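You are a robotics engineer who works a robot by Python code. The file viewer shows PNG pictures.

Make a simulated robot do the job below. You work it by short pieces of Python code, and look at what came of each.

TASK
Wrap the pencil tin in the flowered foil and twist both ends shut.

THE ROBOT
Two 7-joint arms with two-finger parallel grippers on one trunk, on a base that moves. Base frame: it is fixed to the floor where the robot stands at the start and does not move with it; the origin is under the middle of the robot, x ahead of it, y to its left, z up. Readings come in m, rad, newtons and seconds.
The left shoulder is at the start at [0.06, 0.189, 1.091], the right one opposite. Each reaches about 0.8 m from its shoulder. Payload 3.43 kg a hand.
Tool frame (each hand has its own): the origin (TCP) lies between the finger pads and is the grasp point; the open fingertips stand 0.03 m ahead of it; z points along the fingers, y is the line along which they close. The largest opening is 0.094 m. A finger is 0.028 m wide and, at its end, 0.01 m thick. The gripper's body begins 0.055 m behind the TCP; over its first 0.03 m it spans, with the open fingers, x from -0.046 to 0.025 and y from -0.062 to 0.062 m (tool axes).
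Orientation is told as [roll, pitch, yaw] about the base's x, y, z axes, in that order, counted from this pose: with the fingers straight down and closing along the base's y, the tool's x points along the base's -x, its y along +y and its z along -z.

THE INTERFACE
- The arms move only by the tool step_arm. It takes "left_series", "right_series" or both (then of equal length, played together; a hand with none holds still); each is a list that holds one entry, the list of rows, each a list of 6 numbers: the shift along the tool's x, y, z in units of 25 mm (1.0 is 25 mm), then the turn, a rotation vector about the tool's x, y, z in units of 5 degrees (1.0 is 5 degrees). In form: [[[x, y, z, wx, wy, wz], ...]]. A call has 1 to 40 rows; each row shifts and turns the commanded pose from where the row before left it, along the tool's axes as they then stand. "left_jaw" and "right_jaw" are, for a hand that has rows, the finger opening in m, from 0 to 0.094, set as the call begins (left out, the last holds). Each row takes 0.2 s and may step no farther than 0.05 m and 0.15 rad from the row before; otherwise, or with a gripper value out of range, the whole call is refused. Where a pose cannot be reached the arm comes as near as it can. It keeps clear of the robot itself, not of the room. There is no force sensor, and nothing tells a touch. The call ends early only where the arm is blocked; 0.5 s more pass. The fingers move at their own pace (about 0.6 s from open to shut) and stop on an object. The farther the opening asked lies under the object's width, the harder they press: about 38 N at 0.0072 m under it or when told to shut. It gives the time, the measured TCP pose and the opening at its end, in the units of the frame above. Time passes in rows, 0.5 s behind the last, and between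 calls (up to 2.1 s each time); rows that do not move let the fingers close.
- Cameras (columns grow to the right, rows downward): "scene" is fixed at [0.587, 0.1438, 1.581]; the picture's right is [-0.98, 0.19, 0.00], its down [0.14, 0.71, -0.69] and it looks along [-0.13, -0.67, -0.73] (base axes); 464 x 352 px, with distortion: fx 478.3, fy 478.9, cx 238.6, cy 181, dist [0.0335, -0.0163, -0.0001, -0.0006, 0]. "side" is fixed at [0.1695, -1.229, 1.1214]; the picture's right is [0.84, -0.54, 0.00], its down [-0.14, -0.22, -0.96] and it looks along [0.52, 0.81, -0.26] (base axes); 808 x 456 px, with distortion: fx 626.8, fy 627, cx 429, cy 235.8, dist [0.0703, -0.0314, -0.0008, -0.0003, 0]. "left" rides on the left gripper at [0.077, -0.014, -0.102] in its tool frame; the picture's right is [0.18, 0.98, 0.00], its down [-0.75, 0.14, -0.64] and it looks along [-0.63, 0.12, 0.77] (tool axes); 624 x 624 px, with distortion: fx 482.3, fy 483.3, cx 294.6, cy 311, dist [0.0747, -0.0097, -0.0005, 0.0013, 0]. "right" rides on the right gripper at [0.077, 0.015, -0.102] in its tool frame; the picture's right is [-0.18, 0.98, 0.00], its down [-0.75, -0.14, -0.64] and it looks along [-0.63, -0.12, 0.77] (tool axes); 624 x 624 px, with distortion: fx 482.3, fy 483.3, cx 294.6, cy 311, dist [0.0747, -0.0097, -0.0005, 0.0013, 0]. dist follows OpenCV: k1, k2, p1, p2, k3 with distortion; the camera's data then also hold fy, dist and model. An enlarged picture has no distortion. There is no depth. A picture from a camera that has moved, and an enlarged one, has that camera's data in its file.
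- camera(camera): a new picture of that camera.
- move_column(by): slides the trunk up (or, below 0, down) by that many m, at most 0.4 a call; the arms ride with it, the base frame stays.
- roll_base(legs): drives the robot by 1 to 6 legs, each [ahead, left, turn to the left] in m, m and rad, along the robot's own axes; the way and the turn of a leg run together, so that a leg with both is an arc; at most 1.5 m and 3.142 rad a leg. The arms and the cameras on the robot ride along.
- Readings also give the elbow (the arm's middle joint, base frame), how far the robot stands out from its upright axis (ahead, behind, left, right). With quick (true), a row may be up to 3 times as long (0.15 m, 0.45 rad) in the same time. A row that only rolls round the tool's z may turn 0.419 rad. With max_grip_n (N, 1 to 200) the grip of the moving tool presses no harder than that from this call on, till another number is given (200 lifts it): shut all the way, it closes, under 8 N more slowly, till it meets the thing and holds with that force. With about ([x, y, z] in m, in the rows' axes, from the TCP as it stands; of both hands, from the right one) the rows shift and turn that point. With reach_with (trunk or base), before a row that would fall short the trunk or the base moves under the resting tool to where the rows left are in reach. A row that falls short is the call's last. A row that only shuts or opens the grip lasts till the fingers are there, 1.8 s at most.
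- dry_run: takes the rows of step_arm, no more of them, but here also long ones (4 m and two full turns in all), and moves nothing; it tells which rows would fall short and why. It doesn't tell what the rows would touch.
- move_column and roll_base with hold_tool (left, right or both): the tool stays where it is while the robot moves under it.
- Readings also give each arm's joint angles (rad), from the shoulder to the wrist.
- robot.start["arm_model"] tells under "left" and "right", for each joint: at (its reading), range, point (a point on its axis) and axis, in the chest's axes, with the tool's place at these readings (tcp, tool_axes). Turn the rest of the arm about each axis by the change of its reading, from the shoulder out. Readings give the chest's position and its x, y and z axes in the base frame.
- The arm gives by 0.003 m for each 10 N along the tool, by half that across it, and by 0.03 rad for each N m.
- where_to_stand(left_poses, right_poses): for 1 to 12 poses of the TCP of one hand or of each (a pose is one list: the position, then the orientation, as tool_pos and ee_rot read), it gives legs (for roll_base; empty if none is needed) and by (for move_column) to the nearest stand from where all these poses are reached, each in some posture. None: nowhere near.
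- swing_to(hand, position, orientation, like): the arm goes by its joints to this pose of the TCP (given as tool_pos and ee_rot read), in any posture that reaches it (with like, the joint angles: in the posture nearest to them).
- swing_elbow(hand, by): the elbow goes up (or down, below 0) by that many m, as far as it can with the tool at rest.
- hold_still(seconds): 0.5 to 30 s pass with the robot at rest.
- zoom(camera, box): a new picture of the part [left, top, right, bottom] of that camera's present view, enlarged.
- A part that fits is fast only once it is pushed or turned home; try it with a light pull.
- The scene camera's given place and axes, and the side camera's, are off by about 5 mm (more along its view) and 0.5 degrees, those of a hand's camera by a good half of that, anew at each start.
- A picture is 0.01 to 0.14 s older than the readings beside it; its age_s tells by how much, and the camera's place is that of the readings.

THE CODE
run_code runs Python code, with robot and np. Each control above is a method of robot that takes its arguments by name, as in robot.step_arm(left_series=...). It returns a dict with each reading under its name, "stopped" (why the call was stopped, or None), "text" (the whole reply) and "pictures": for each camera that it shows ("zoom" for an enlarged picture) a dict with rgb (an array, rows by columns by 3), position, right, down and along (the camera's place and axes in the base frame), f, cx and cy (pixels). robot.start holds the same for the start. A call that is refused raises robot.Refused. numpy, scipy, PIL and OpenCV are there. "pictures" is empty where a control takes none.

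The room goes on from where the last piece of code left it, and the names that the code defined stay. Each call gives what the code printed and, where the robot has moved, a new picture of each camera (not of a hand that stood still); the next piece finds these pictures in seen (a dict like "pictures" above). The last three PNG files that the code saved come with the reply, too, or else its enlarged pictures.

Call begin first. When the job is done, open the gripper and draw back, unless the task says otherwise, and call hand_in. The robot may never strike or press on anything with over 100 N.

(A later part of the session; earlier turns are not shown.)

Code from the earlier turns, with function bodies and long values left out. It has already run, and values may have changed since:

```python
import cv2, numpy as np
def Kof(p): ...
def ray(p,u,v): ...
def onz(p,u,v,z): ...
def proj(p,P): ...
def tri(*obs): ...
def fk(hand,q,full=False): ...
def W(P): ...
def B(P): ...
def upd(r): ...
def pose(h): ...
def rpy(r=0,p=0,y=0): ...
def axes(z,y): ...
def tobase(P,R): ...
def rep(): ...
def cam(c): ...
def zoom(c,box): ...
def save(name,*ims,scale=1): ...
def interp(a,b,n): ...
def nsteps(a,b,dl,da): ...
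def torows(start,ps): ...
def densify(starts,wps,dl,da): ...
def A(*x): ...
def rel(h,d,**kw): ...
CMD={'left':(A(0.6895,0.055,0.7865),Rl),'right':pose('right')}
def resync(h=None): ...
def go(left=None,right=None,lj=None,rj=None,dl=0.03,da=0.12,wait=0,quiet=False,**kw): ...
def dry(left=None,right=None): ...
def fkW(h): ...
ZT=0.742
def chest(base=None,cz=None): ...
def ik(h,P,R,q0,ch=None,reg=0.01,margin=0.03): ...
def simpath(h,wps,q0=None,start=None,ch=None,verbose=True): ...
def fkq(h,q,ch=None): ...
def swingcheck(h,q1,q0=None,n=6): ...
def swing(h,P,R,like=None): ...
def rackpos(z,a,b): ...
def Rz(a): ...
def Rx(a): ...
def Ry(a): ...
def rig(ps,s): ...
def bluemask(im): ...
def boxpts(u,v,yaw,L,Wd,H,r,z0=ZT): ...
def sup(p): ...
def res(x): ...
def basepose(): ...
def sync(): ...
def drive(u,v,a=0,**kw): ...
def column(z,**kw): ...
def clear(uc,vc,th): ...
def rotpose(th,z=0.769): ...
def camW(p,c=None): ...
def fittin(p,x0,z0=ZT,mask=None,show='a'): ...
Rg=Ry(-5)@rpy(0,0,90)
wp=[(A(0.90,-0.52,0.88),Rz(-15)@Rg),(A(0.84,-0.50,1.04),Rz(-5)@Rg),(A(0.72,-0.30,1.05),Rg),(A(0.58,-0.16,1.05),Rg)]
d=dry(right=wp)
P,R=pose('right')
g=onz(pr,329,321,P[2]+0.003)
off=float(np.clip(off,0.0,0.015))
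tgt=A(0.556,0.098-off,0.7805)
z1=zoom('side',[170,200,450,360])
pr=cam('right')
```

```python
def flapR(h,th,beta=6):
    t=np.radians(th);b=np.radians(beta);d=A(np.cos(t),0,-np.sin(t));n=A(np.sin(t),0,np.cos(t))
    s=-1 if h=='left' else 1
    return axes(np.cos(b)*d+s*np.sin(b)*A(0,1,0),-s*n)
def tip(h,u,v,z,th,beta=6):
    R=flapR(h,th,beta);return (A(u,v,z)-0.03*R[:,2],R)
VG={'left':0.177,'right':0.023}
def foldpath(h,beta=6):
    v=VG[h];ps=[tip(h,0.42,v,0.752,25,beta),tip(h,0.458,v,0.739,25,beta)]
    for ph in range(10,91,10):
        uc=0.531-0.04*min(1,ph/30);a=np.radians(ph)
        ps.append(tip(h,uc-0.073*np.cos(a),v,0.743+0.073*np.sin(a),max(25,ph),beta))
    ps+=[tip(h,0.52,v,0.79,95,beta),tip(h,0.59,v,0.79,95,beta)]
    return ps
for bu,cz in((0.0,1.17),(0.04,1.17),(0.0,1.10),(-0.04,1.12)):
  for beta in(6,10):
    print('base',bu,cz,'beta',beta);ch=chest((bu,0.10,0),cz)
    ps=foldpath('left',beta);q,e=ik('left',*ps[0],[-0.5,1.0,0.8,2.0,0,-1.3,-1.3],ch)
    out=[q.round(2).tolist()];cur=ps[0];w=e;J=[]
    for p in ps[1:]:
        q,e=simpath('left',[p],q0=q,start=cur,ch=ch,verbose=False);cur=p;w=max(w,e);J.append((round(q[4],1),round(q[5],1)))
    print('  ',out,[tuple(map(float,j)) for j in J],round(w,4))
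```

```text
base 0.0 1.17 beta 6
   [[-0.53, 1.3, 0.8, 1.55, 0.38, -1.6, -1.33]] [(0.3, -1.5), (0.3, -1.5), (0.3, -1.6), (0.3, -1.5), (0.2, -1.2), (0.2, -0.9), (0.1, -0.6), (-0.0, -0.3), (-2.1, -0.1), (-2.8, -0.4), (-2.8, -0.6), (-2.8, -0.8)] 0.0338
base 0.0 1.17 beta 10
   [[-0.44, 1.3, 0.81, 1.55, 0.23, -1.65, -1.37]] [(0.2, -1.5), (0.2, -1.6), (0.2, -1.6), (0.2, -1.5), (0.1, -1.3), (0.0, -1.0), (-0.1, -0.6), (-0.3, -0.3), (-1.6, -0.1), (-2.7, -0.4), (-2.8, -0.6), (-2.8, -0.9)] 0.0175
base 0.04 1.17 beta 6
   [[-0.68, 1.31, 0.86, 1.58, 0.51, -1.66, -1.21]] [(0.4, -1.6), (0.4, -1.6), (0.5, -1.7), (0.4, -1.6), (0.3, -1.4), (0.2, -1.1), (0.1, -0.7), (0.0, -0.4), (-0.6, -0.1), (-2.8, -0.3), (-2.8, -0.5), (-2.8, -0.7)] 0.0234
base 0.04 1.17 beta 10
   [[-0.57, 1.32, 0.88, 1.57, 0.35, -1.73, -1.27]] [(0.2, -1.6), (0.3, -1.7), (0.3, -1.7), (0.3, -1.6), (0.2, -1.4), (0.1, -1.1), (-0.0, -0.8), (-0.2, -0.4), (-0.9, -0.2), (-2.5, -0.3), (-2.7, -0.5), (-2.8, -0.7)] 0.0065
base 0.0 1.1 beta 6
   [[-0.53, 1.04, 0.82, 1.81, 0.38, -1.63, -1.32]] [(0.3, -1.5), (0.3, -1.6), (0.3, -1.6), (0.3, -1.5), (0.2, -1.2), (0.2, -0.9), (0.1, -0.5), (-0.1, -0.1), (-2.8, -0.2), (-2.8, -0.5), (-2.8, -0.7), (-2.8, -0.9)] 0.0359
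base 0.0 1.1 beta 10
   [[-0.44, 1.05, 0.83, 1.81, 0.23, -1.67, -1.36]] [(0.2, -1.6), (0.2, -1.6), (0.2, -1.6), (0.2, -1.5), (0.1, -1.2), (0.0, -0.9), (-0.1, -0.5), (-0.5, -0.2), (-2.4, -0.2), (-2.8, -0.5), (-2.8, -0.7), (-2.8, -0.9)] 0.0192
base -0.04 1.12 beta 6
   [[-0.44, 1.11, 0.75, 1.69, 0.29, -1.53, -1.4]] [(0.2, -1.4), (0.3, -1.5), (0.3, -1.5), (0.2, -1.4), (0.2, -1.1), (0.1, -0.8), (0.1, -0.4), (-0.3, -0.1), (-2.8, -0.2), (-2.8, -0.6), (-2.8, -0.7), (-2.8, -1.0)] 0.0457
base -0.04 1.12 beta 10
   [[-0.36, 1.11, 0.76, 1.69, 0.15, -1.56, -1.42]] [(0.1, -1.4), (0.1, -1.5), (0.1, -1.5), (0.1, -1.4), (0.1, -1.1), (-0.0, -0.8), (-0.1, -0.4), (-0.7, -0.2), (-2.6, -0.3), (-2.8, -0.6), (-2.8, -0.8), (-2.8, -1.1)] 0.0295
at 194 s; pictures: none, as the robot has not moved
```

```python
def foldpath(h,beta=8,cap=65,a0=28):
    v=VG[h];ps=[tip(h,0.42,v,0.752,a0,beta),tip(h,0.458,v,0.739,a0,beta)]
    for ph in range(10,91,10):
        uc=0.531-0.02*min(1,ph/30);a=np.radians(ph)
        ps.append(tip(h,uc-0.073*np.cos(a),v,0.743+0.073*np.sin(a),min(cap,max(a0,ph)),beta))
    ps+=[tip(h,0.54,v,0.79,cap,beta),tip(h,0.59,v,0.80,cap,beta)]
    return ps
for bu,cz in((0.04,1.22),(0.07,1.22),(0.07,1.27),(0.10,1.25)):
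    beta=8;ch=chest((bu,0.10,0),cz)
    ps=foldpath('left',beta);q,e=ik('left',*ps[0],[-0.5,1.0,0.8,2.0,0,-1.3,-1.3],ch)
    print('base',bu,cz,'wrist',fkq('left',q,ch)[2][5]);out=[q.round(2).tolist()];cur=ps[0];w=e;J=[]
    for p in ps[1:]:
        q,e=simpath('left',[p],q0=q,start=cur,ch=ch,verbose=False);cur=p;w=max(w,e);J.append((round(q[4],1),round(q[5],1)))
    print('  ',out,[tuple(map(float,j)) for j in J],round(w,4))
go(right=(A(0.53,0.02,1.12),rpy(0,0,90)),quiet=True)
drive(0.05,-0.25,np.pi/2);drive(0.05,-0.25,0);rep()
```

```text
base 0.04 1.22 wrist [0.2145 0.2098 0.8613]
   [[-0.61, 1.46, 0.82, 1.43, 0.39, -1.6, -1.26]] [(0.3, -1.5), (0.3, -1.6), (0.3, -1.6), (0.3, -1.5), (0.2, -1.3), (0.1, -1.1), (0.0, -0.7), (-0.0, -0.6), (-0.1, -0.5), (-0.1, -0.5), (-0.1, -0.4), (-0.2, -0.2)] 0.0002
base 0.07 1.22 wrist [0.2145 0.2098 0.8612]
   [[-0.75, 1.48, 0.86, 1.44, 0.52, -1.63, -1.16]] [(0.4, -1.6), (0.4, -1.6), (0.4, -1.6), (0.4, -1.6), (0.2, -1.4), (0.1, -1.1), (0.0, -0.8), (-0.0, -0.6), (-0.0, -0.6), (-0.0, -0.6), (-0.1, -0.5), (-0.1, -0.3)] 0.0002
base 0.07 1.27 wrist [0.2145 0.2098 0.8612]
   [[-0.75, 1.67, 0.79, 1.24, 0.52, -1.57, -1.2]] [(0.4, -1.5), (0.4, -1.5), (0.4, -1.6), (0.4, -1.6), (0.2, -1.4), (0.1, -1.1), (0.0, -0.8), (-0.0, -0.7), (-0.0, -0.6), (-0.0, -0.6), (-0.1, -0.5), (-0.1, -0.3)] 0.0
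base 0.1 1.25 wrist [0.2145 0.2098 0.8612]
   [[-0.97, 1.62, 0.84, 1.33, 0.7, -1.57, -1.05]] [(0.5, -1.6), (0.5, -1.6), (0.5, -1.6), (0.5, -1.6), (0.3, -1.5), (0.2, -1.2), (0.1, -0.9), (0.0, -0.8), (0.0, -0.7), (-0.0, -0.7), (-0.0, -0.6), (-0.1, -0.4)] 0.0001
base [ 0.0489 -0.2481  1.56  ] None
base [ 0.0494 -0.248  -0.003 ] None
left P [ 0.4364 -0.0866  1.0999] z [ 0.004  0.004 -1.   ] y [0.004 1.    0.004] w 0.094 q [-0.08  0.1   0.28  1.95 -0.    0.82  0.09]
right P [ 0.3861 -0.5931  1.1188] z [ 0.004 -0.003 -1.   ] y [ 0.     1.    -0.003] w 0.0939 q [ 0.51  0.02  0.3   1.95  0.    0.88 -0.51]
base W [ 0.0494 -0.248 ] -0.003 chest z 1.1719 out [0.434, 0.26, 0.262, 0.406] stopped None t 200.7
at 201 s; pictures: scene, right, left, side
```

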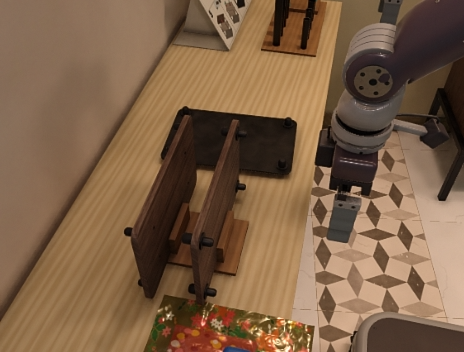

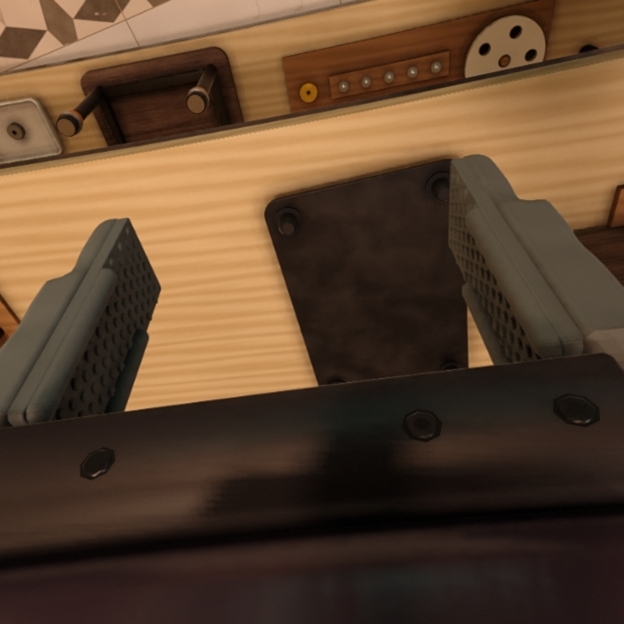

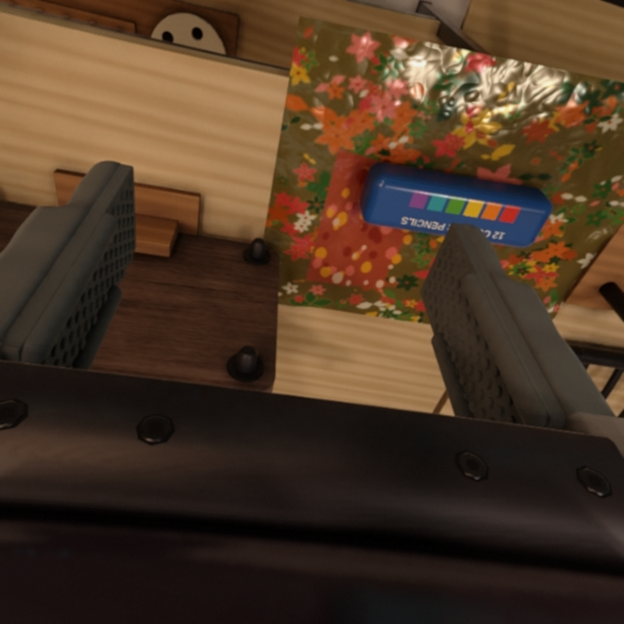

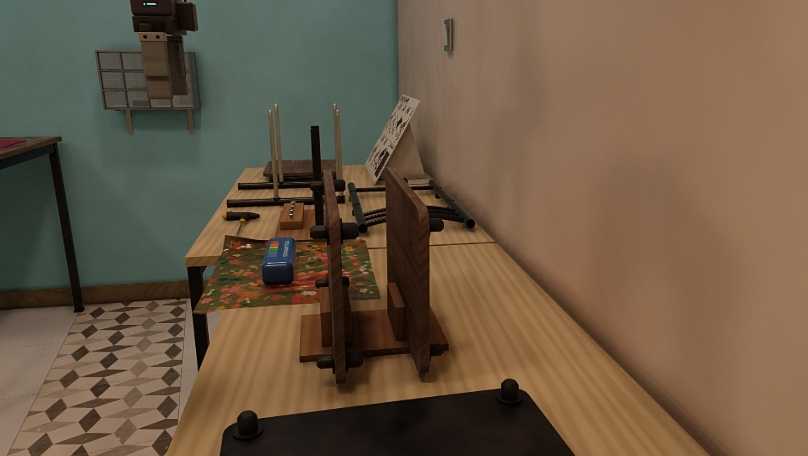

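```python
column(1.24);drive(0.05,0.10,0)
HOV={h:tip(h,0.47,VG[h]+(0.03 if h=='left' else -0.03),0.93,45,8) for h in VG}
QH={}
for h,q0 in(('left',[-0.2,0.8,0.7,2.0,0,-1.0,-1.4]),('right',[-0.2,0.8,0.7,2.0,0,-1.0,1.4])):
    QH[h],e=ik(h,*HOV[h],q0);print(h,QH[h].round(2),e);swingcheck(h,QH[h],n=5)
```

```text
chest 1.2382 None
base [0.0468 0.1057 0.    ] None
left [-0.28  0.66  0.71  2.1   0.07 -1.13 -1.4 ] 3.608777700808483e-05
  tip [0.436 0.269 1.138] cam [0.335 0.269 1.267] wrist [0.435 0.269 1.373] elbow [0.214 0.288 1.532]
  tip [0.471 0.25  1.071] cam [0.357 0.285 1.183] wrist [0.434 0.256 1.303] elbow [0.256 0.279 1.509]
  tip [0.491 0.233 1.015] cam [0.376 0.3   1.11 ] wrist [0.418 0.246 1.238] elbow [0.293 0.267 1.479]
  tip [0.496 0.22  0.971] cam [0.389 0.312 1.054] wrist [0.39  0.239 1.18 ] elbow [0.322 0.253 1.444]
  tip [0.489 0.211 0.943] cam [0.394 0.32  1.021] wrist [0.351 0.237 1.131] elbow [0.345 0.239 1.404]
  tip [0.47  0.207 0.93 ] cam [0.389 0.324 1.011] wrist [0.305 0.24  1.095] elbow [0.359 0.225 1.361]
right [-0.21  0.7   0.67  2.14  0.01 -1.16 -1.43] 1.7396993614251182e-06
  tip [ 0.386 -0.236  1.159] cam [ 0.285 -0.235  1.288] wrist [ 0.385 -0.235  1.394] elbow [ 0.183 -0.122  1.539]
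  tip [ 0.445 -0.21   1.087] cam [ 0.332 -0.235  1.203] wrist [ 0.41  -0.196  1.319] elbow [ 0.234 -0.128  1.517]
  tip [ 0.485 -0.166  1.026] cam [ 0.368 -0.218  1.129] wrist [ 0.412 -0.149  1.249] elbow [ 0.282 -0.12   1.486]
  tip [ 0.501 -0.113  0.977] cam [ 0.391 -0.191  1.07 ] wrist [ 0.393 -0.103  1.186] elbow [ 0.323 -0.097  1.449]
  tip [ 0.495 -0.057  0.945] cam [ 0.398 -0.158  1.03 ] wrist [ 0.356 -0.065  1.134] elbow [ 0.352 -0.065  1.406]
  tip [ 0.47  -0.007  0.93 ] cam [ 0.389 -0.124  1.011] wrist [ 0.306 -0.04   1.095] elbow [ 0.367 -0.026  1.36 ]
at 205 s; pictures: scene, right, left, side
```

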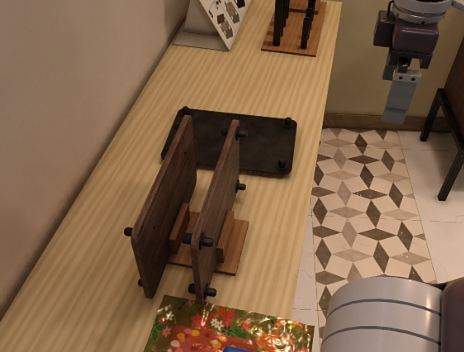

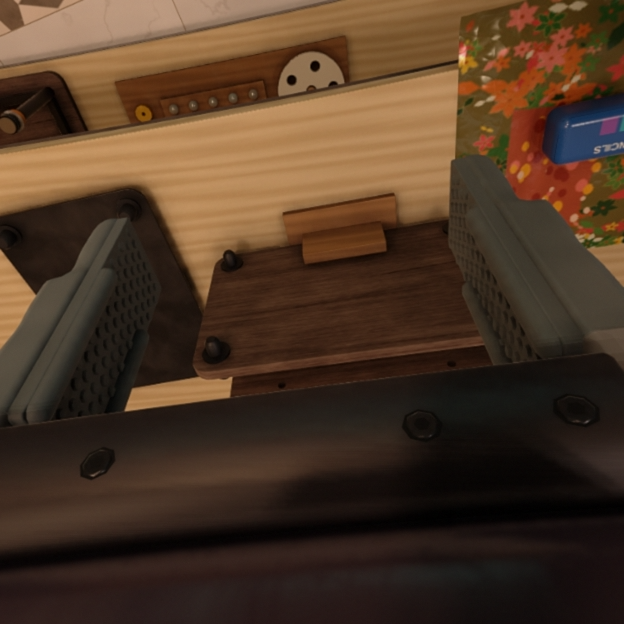

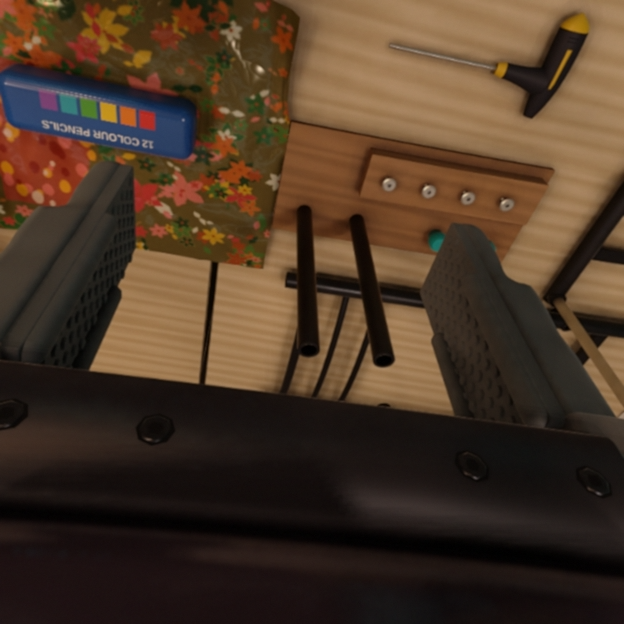

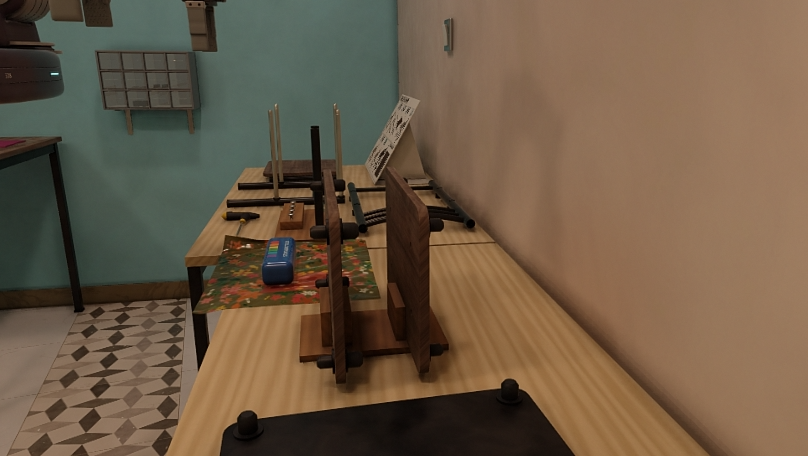

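```python
VG={'left':0.173,'right':0.026}
for h in('left','right'): swing(h,*HOV[h],like=QH[h])
pre={h:[tip(h,0.43,VG[h],0.83,32,8),tip(h,0.412,VG[h],0.766,28,8)] for h in VG}
full={h:pre[h]+foldpath(h)[1:] for h in VG}
d=dry(**full)
if 'every row' in d['text']: go(**pre,lj=0.045,rj=0.045,dl=0.02)
```

```text
left swung; err [-0.5 -1.5  1.3] 0.3 q [-0.27  0.63  0.75  2.08  0.05 -1.12 -1.4 ] None
right swung; err [-1.8 -1.1 -0. ] 0.4 q [-0.22  0.71  0.74  2.05  0.02 -1.16 -1.42] None
left hand would fall short: row 2 (row 2: the arm would meet the robot's body; short by 0.025 m and 0.017 rad; another posture of the arm reaches the last pose; with reach_with the robot looks for a place from which the rows are in reach)
right hand would fall short: row 2 (row 2: the arm would meet the other arm; short by 0.025 m and 0.017 rad; another posture of the arm reaches the last pose; with reach_with the robot looks for a place from which the rows are in reach)
at 211 s; pictures: scene, right, left, side
```

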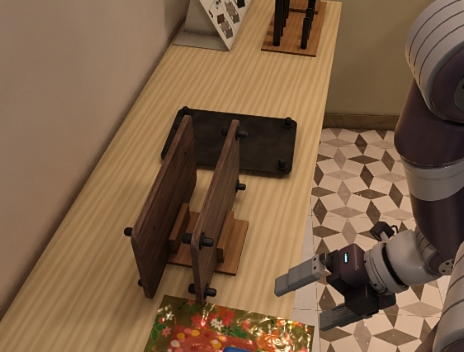

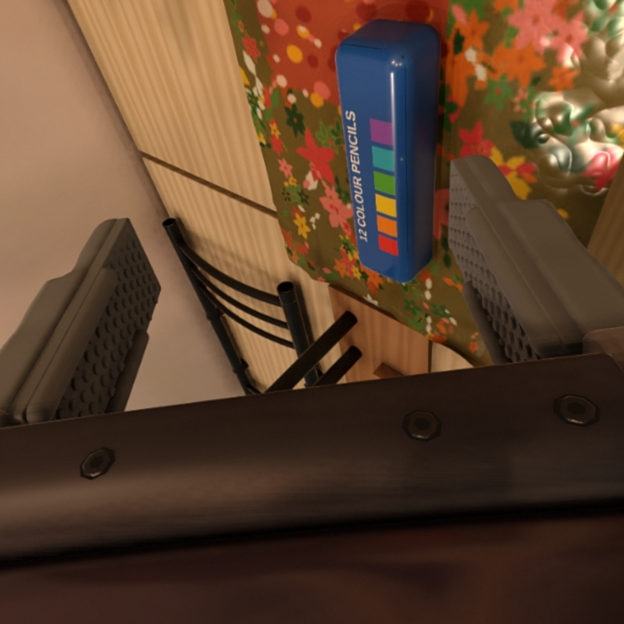

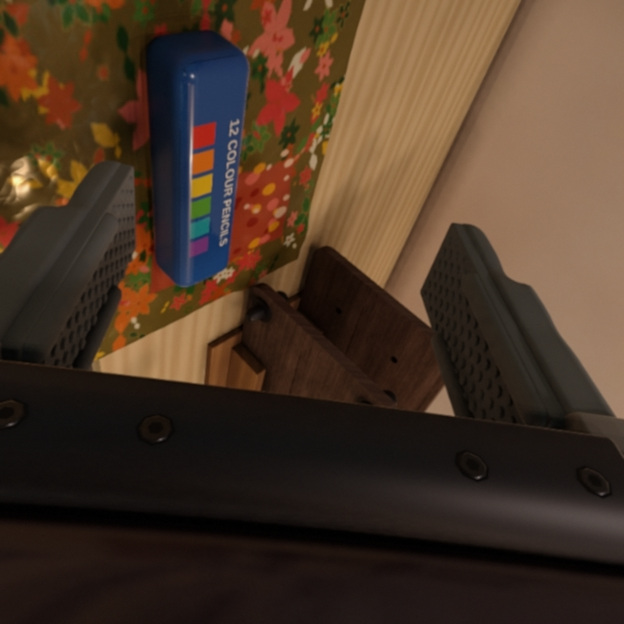

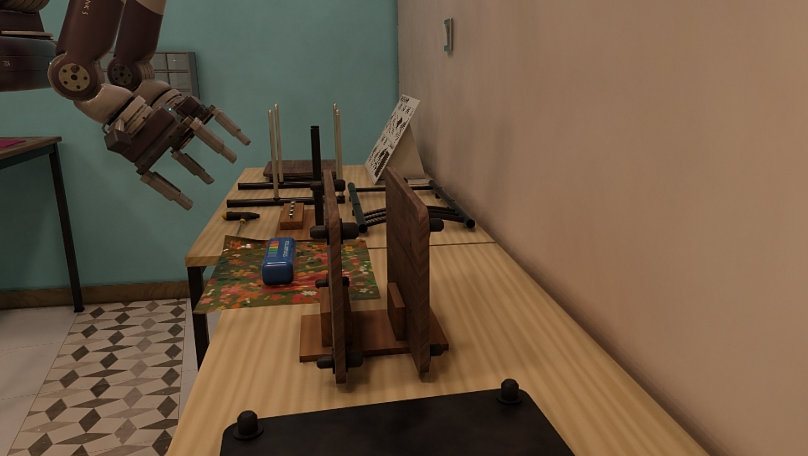

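```python
drive(0.008,0.10,0)
pre={h:[tip(h,0.44,VG[h],0.83,34,8),tip(h,0.422,VG[h],0.766,30,8)] for h in VG}
full={h:pre[h]+foldpath(h,cap=60,a0=30)[1:] for h in VG}
d=dry(**full)
if 'every row' in d['text']: go(**pre,lj=0.045,rj=0.045,dl=0.02)
```

```text
base [ 0.0072  0.0977 -0.003 ] None
every row is in reach
left at [0.3967 0.1789 0.7808] err [ 0.5  1.7 -0.1] ang [ 0.2  0.2 -0.1] w 0.0444 q [-0.5   1.45  0.86  1.26  0.3  -1.46 -1.35]
right at [0.3982 0.0223 0.7807] err [ 2.   0.5 -0.2] ang [ 0.  -0.1 -0.3] w 0.0453 q [-0.5   1.48  0.8   1.31  0.3  -1.48 -1.34]
at 215 s; pictures: scene, right, left, side
```

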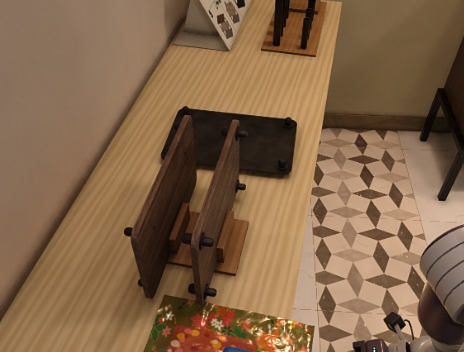

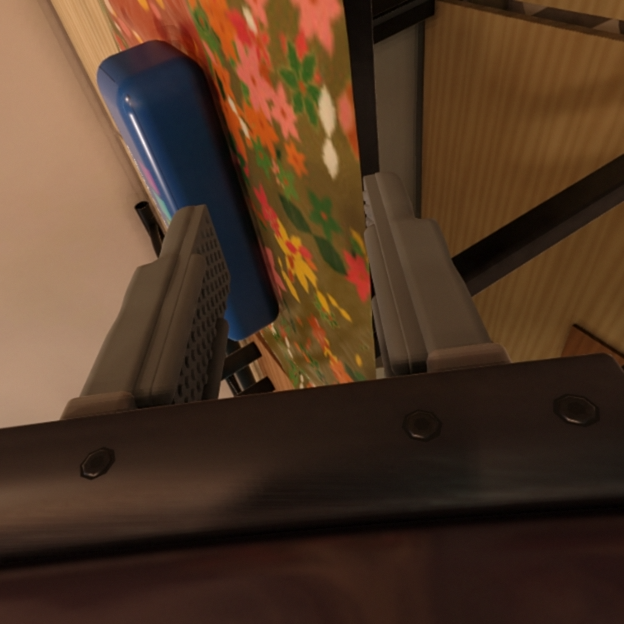

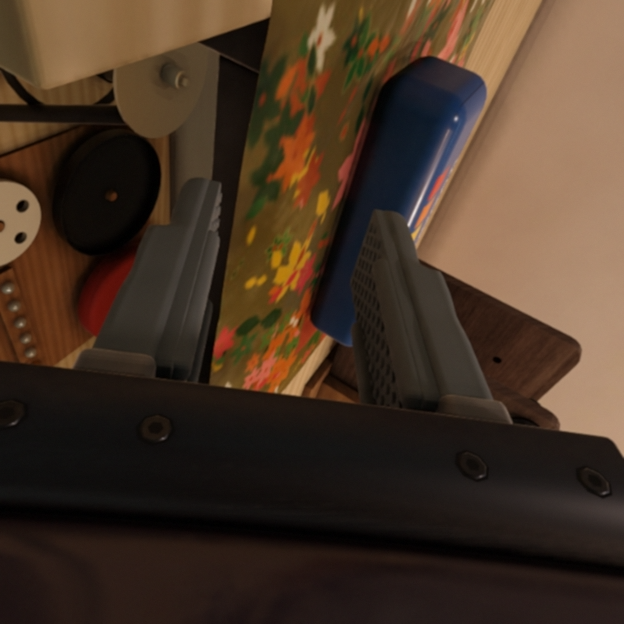

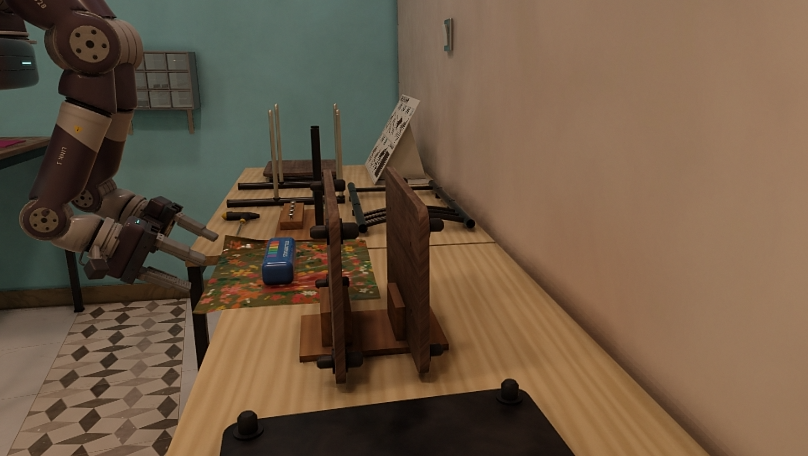

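```python
def onu(p,a,b,u):
    o,r=ray(p,a,b);return o+r*(u-o[0])/r[0]
def onv(p,a,b,v):
    o,r=ray(p,a,b);return o+r*(v-o[1])/r[1]
pl=camW(seen['left']);pr=camW(seen['right'])
print([onu(pl,a+5,b-5,0.433) for a,b in((272,10),(250,130),(222,290))],[onu(pr,a,b,0.433) for a,b in((343,5),(362,180),(373,340))])
go(**{h:[tip(h,0.430,VG[h],0.745,30,8),tip(h,0.458,VG[h],0.7405,30,8)] for h in VG},dl=0.01)
z1=zoom('side',[130,200,370,340]);save('a',z1)
```

```text
[array([0.433 , 0.2267, 0.7409]), array([0.433 , 0.1944, 0.7388]), array([0.433 , 0.1219, 0.735 ])] [array([ 0.433 , -0.0246,  0.7338]), array([0.433 , 0.028 , 0.7327]), array([0.433 , 0.1151, 0.7351])]
left at [0.4338 0.1778 0.755 ] err [ 1.5  0.6 -0.4] ang [ 0.2  0.2 -0.1] w 0.0444 q [-0.42  1.55  0.77  1.13  0.23 -1.35 -1.41]
right at [0.4337 0.0224 0.755 ] err [ 1.5  0.5 -0.4] ang [ 0.  -0.1 -0.3] w 0.0453 q [-0.42  1.58  0.71  1.17  0.23 -1.36 -1.41]
at 216 s; pictures: scene, right, left, side, a.png
```

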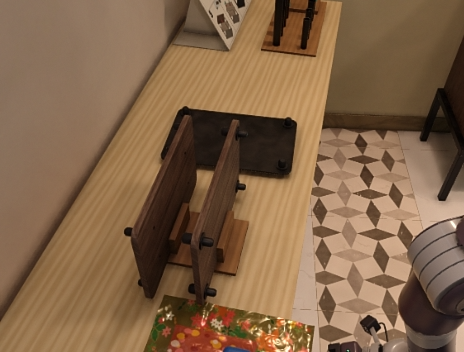

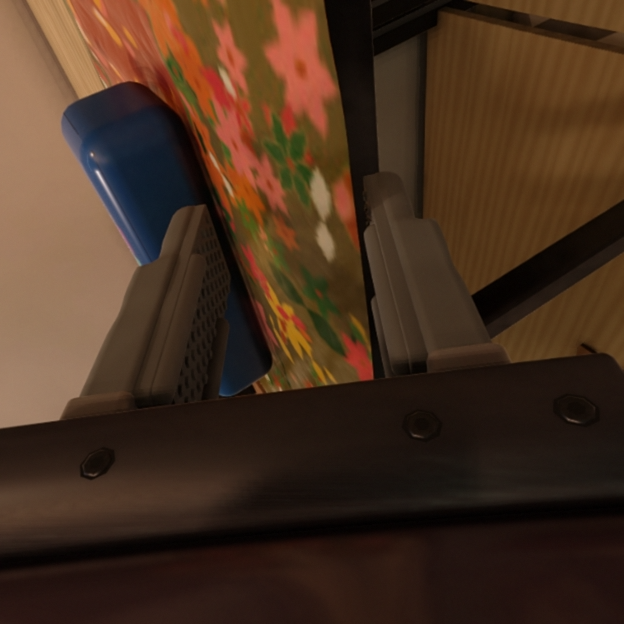

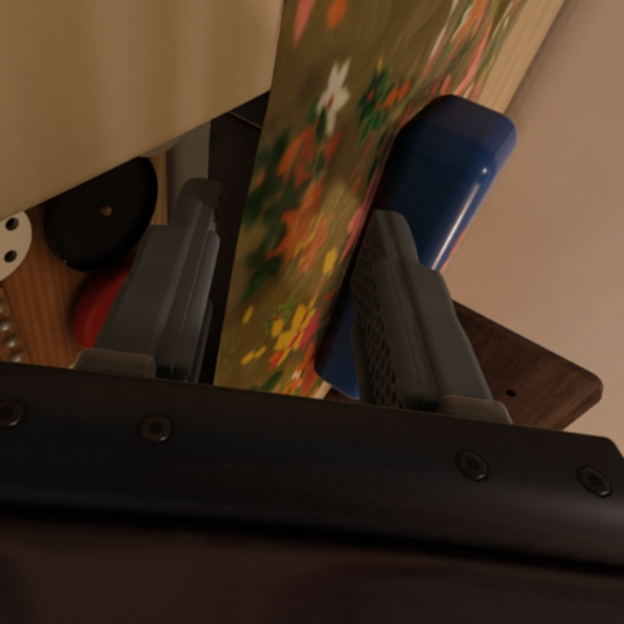

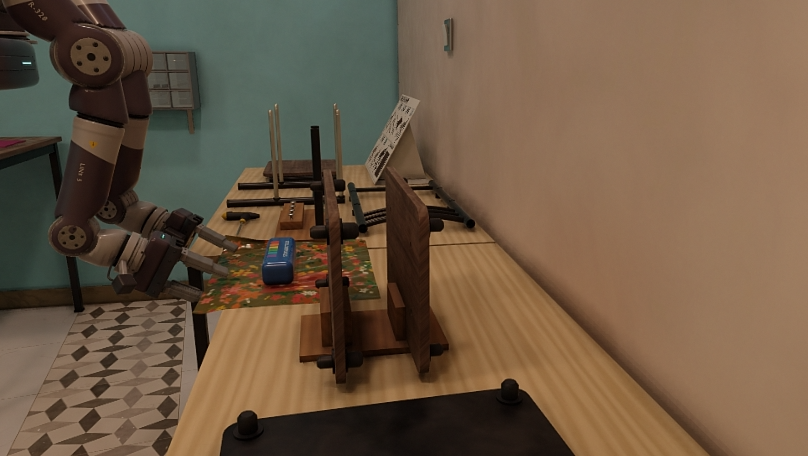

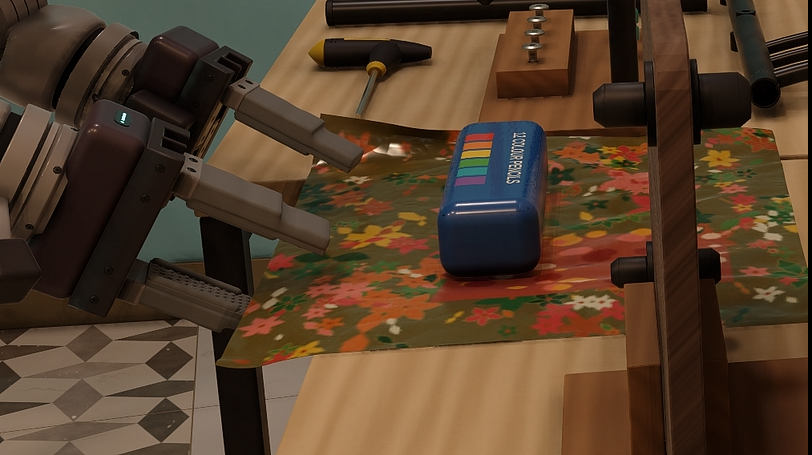

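```python
def both(f,**kw): return go(**{h:f(h) for h in VG},**kw)
both(lambda h:CMD[h],lj=0.008,rj=0.008,wait=2,quiet=True)
both(lambda h:CMD[h],lj=0.0,rj=0.0,wait=4,max_grip_n=20)
def arc1(h,ph,drag):
    a=np.radians(ph);return tip(h,0.531-drag-0.073*np.cos(a),VG[h],0.743+0.073*np.sin(a),min(60,max(30,ph)),8)
both(lambda h:[arc1(h,10,0.002),arc1(h,20,0.012),arc1(h,30,0.02),arc1(h,40,0.02)],dl=0.006)
z1=zoom('side',[130,180,410,340]);save('a',z1)
```

```text
left at [0.4336 0.1768 0.7551] err [ 1.3 -0.4 -0.3] ang [ 0.2  0.  -0. ] w 0.0017 q [-0.42  1.56  0.76  1.12  0.23 -1.35 -1.42]
right at [0.4335 0.0217 0.755 ] err [ 1.2 -0.1 -0.4] ang [ 0.3 -0.2 -0.2] w 0.0057 q [-0.41  1.58  0.71  1.17  0.22 -1.37 -1.41]
left at [0.4345 0.1764 0.8073] err [ 2.2 -0.7 -1.7] ang [ 0.2  0.1 -0.1] w 0.0017 q [-0.39  1.23  0.82  1.41  0.17 -1.19 -1.39]
right at [0.4328 0.023  0.8075] err [ 0.5  1.1 -1.5] ang [0.2 0.2 0.1] w 0.0057 q [-0.38  1.26  0.76  1.47  0.16 -1.22 -1.38]
at 222 s; pictures: scene, right, left, side, a.png
```

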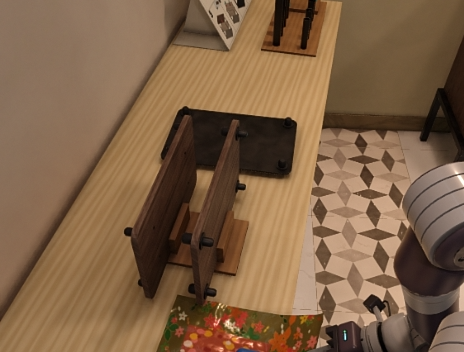

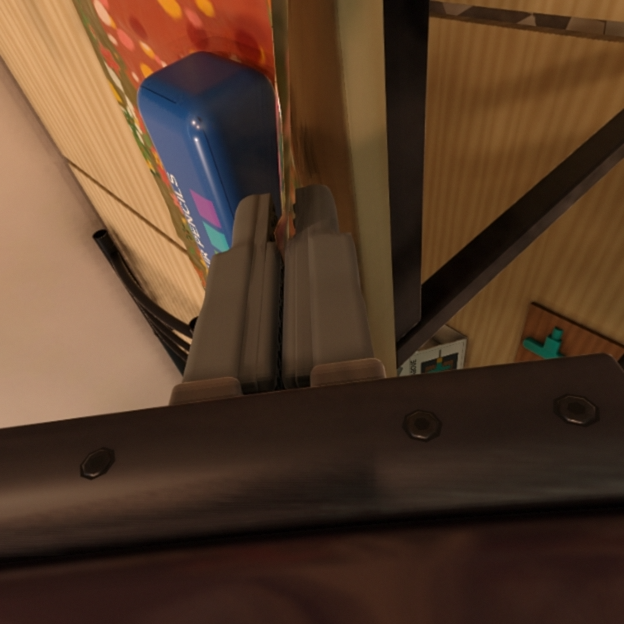

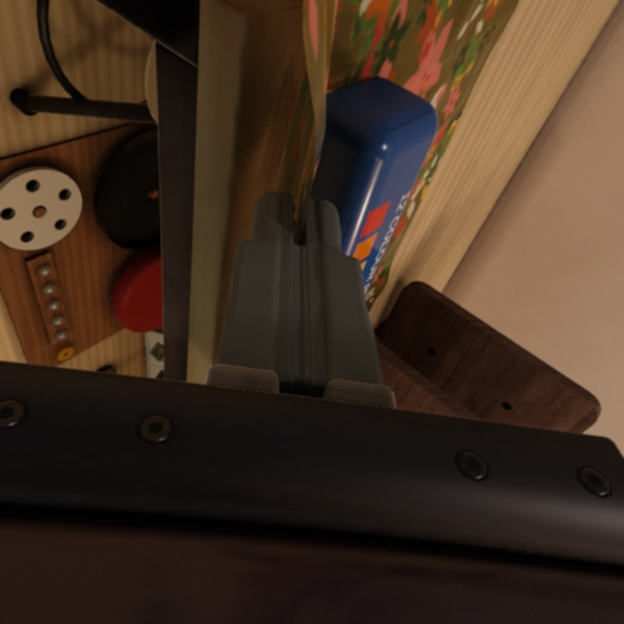

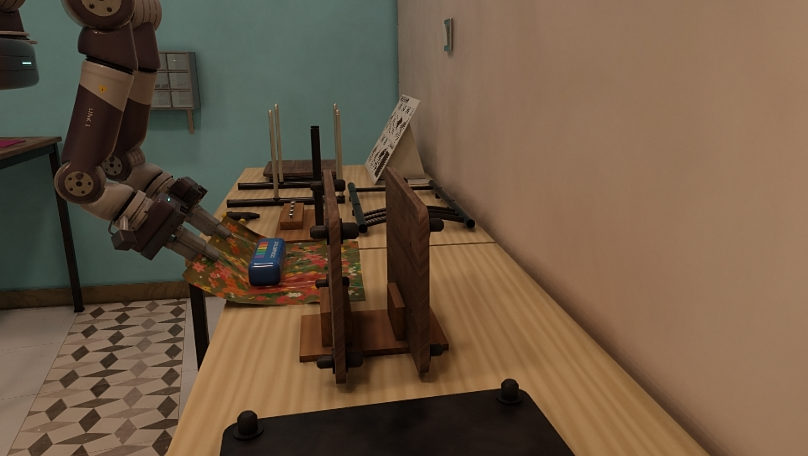

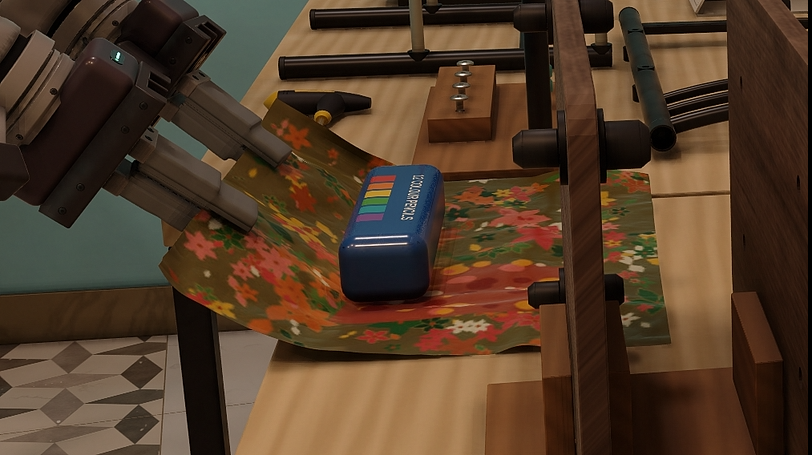

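```python
print('tin bottom',onz(z1,385,302,ZT+0.002))
both(lambda h:[arc1(h,p,0.021) for p in(50,60,70,80,90)],dl=0.006)
z1=zoom('side',[130,180,410,340]);save('a',z1)
```

```text
tin bottom [0.5248 0.0143 0.744 ]
left at [0.4971 0.1785 0.8417] err [ 2.   1.3 -0. ] ang [ 0.1 -0.1 -0.1] w 0.0017 q [-0.25  1.05  0.6   1.47 -0.02 -0.52 -1.34]
right at [0.4979 0.0223 0.8397] err [ 2.8  0.4 -2. ] ang [0.1 0.2 0.2] w 0.0057 q [-0.25  1.08  0.55  1.5  -0.03 -0.53 -1.33]
at 228 s; pictures: scene, right, left, side, a.png
```

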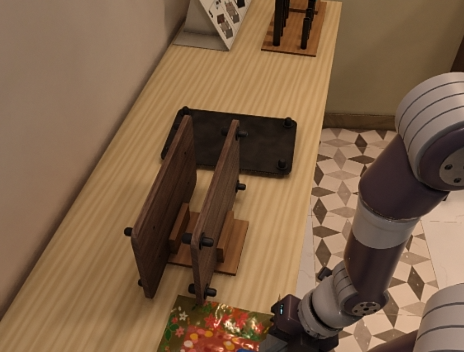

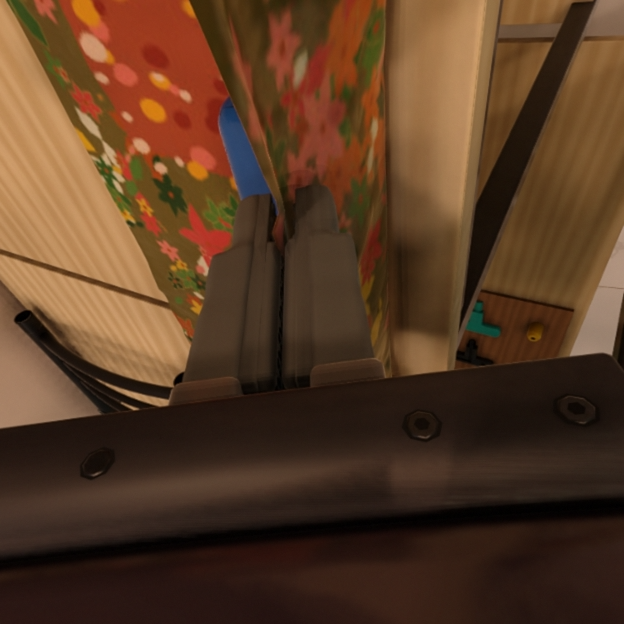

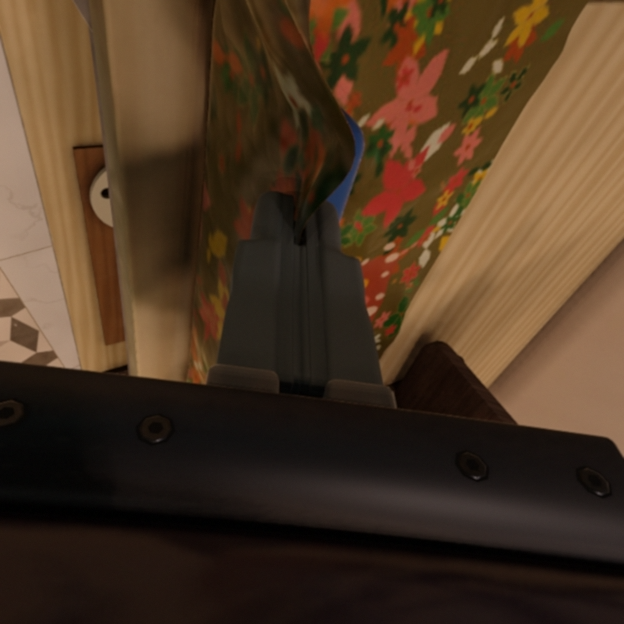

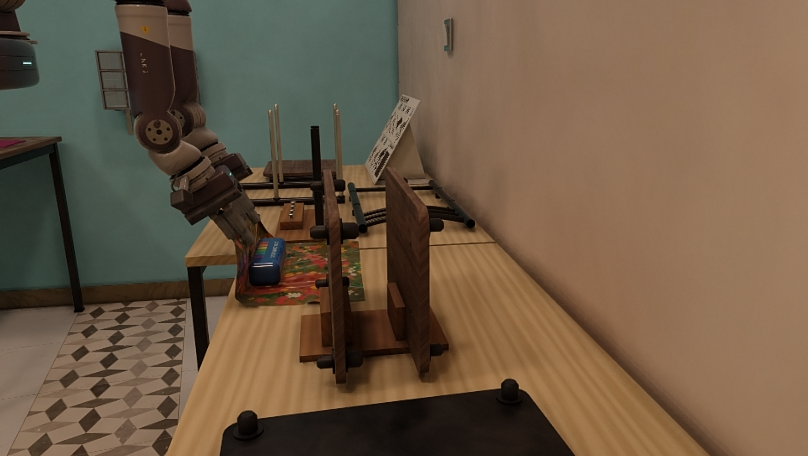

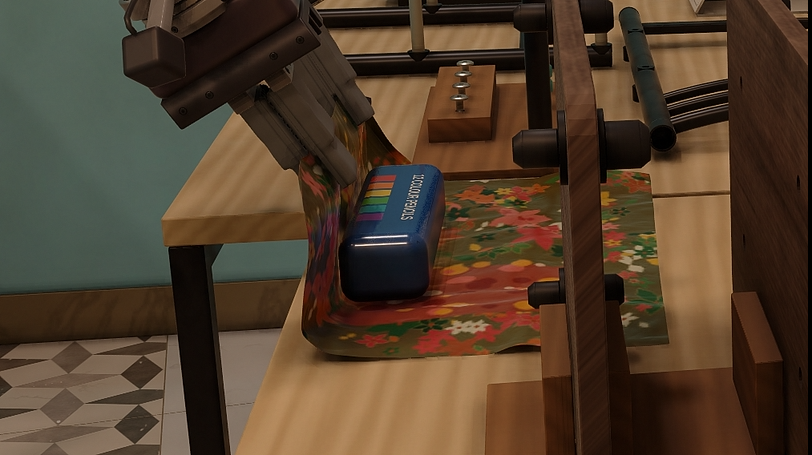

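```python
both(lambda h:[tip(h,u,VG[h],z,p,8) for u,z,p in((0.522,0.816,62),(0.535,0.806,64),(0.544,0.794,66))],dl=0.005)
z1=zoom('side',[190,190,370,320]);save('a',z1)
```

```text
left at [0.5327 0.1774 0.8208] err [ 0.7  0.3 -0.3] ang [-0.1 -0.2  0. ] w 0.0017 q [-0.22  1.19  0.47  1.3  -0.2  -0.26 -1.18]
right at [0.5337 0.0228 0.8209] err [ 1.8  1.  -0.2] ang [-0.  -0.1  0. ] w 0.0055 q [-0.22  1.22  0.42  1.33 -0.19 -0.27 -1.19]
at 233 s; pictures: scene, right, left, side, a.png
```

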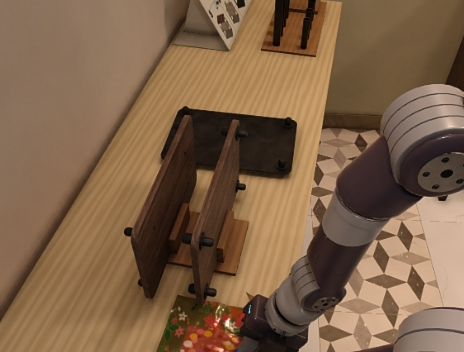

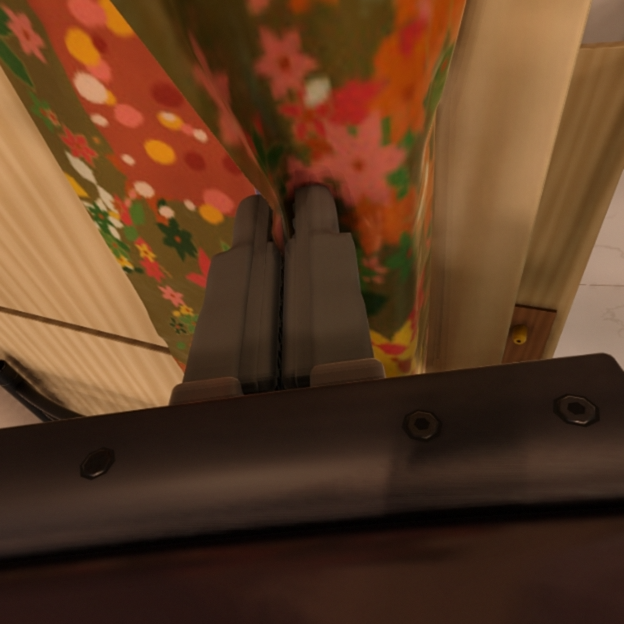

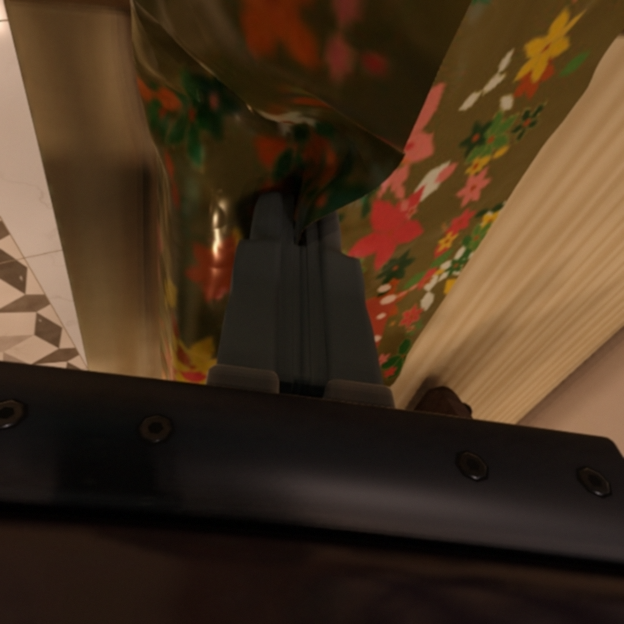

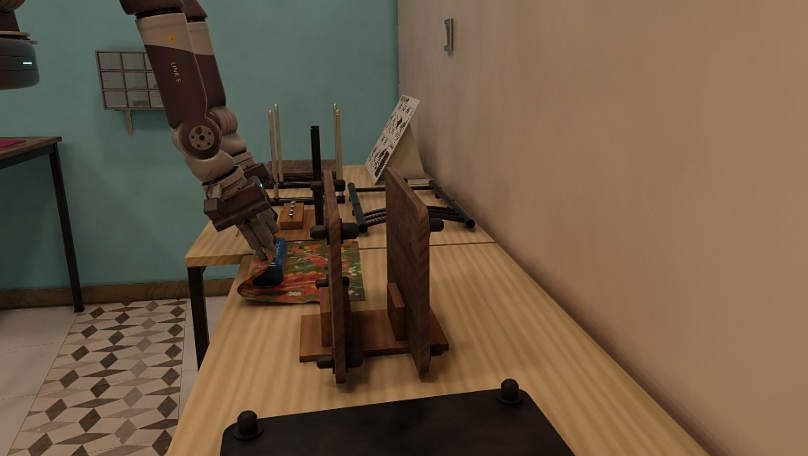

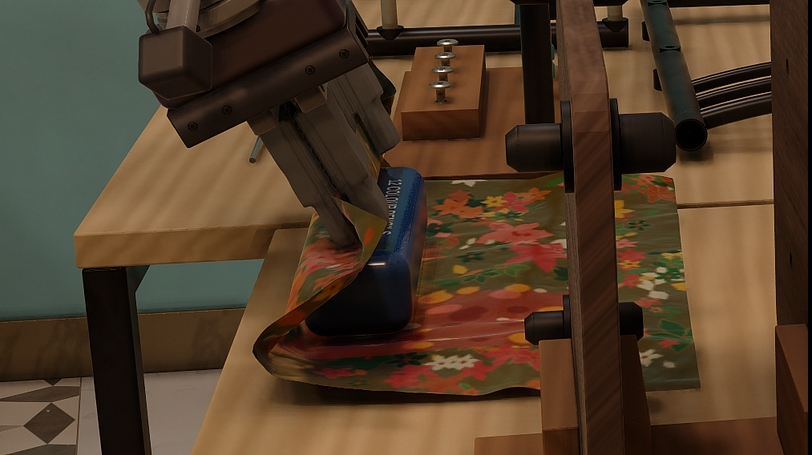

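```python
both(lambda h:[tip(h,0.552,VG[h],0.793,66,8)],dl=0.004)
za=zoom('side',[190,190,370,320])
# open with the rear finger staying put
n=A(np.sin(np.radians(66)),0,np.cos(np.radians(66)))
def op(h,w,u,z=0.793):
    p=A(u,0,z)+n*w/2;return tip(h,p[0],VG[h],p[2],66,8)
both(lambda h:[op(h,0.012,0.552)],lj=0.014,rj=0.016,wait=2,quiet=True)
both(lambda h:[op(h,0.036,0.552)],lj=0.038,rj=0.038,wait=2,dl=0.006,quiet=True)
zb=zoom('side',[190,190,370,320])
save('a',za,zb)
```

```text
left at [0.5413 0.1783 0.8198] err [ 1.4  1.1 -0.3] ang [-0.1 -0.2  0. ] w 0.0017 q [-0.21  1.22  0.45  1.27 -0.23 -0.24 -1.16]
right at [0.5405 0.0229 0.8178] err [ 0.5  1.  -2.3] ang [-0.1 -0.1  0. ] w 0.0055 q [-0.21  1.24  0.4   1.3  -0.22 -0.24 -1.17]
at 239 s; pictures: scene, right, left, side, a.png
```

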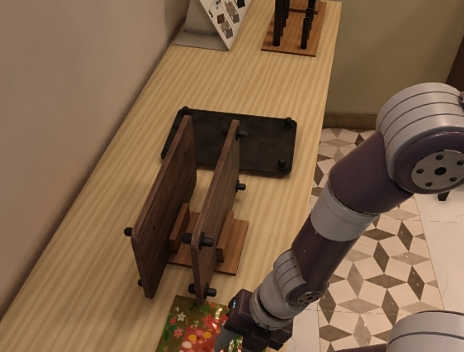

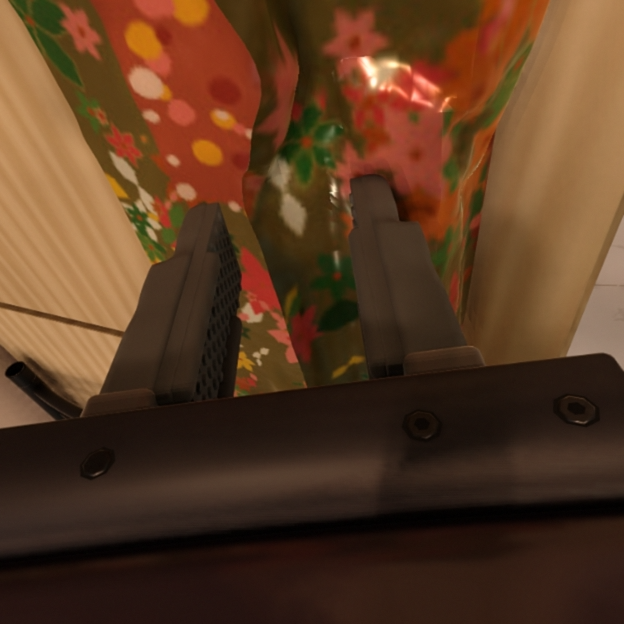

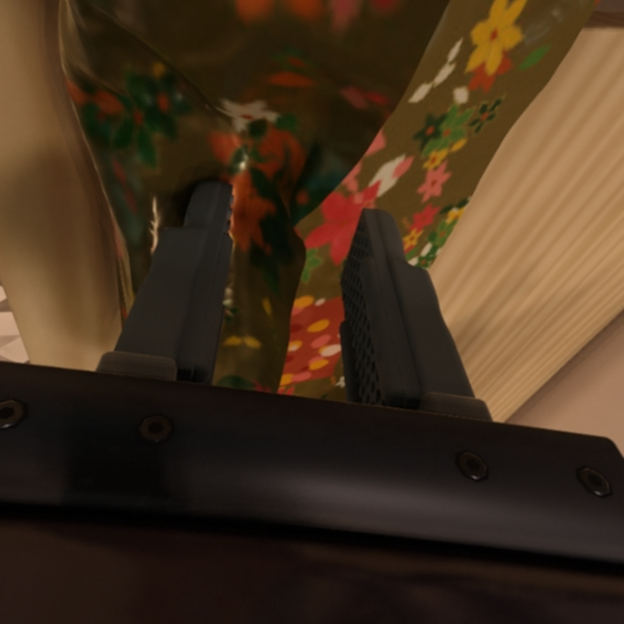

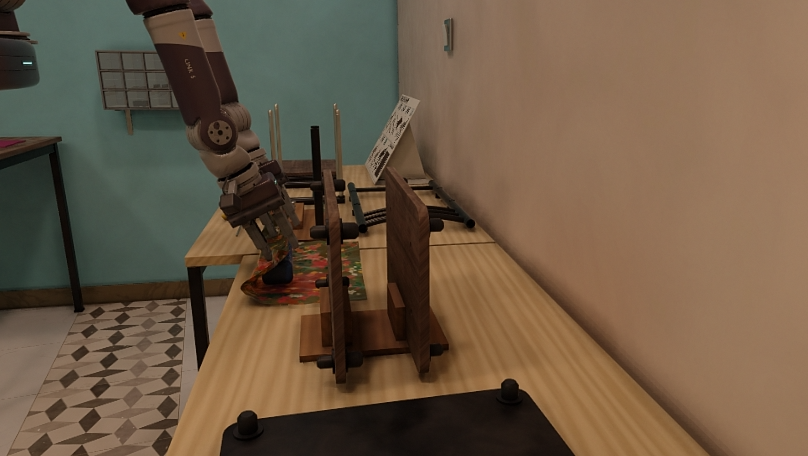

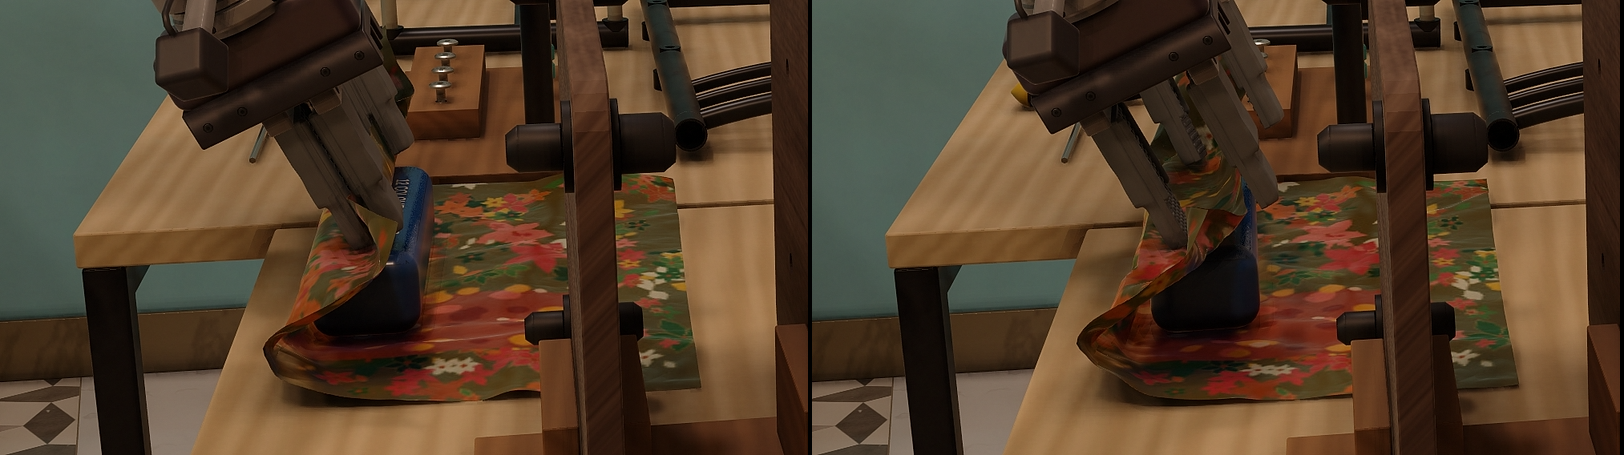

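```python
both(lambda h:[(CMD[h][0]+A(0.003,0,0.03),CMD[h][1]),tip(h,0.52,VG[h]+(0.02 if h=='left' else -0.02),0.92,58,8)],dl=0.012,quiet=True)
za=zoom('side',[190,190,370,320]);save('a',za)
```

```text
at 242 s; pictures: scene, right, left, side, a.png
```

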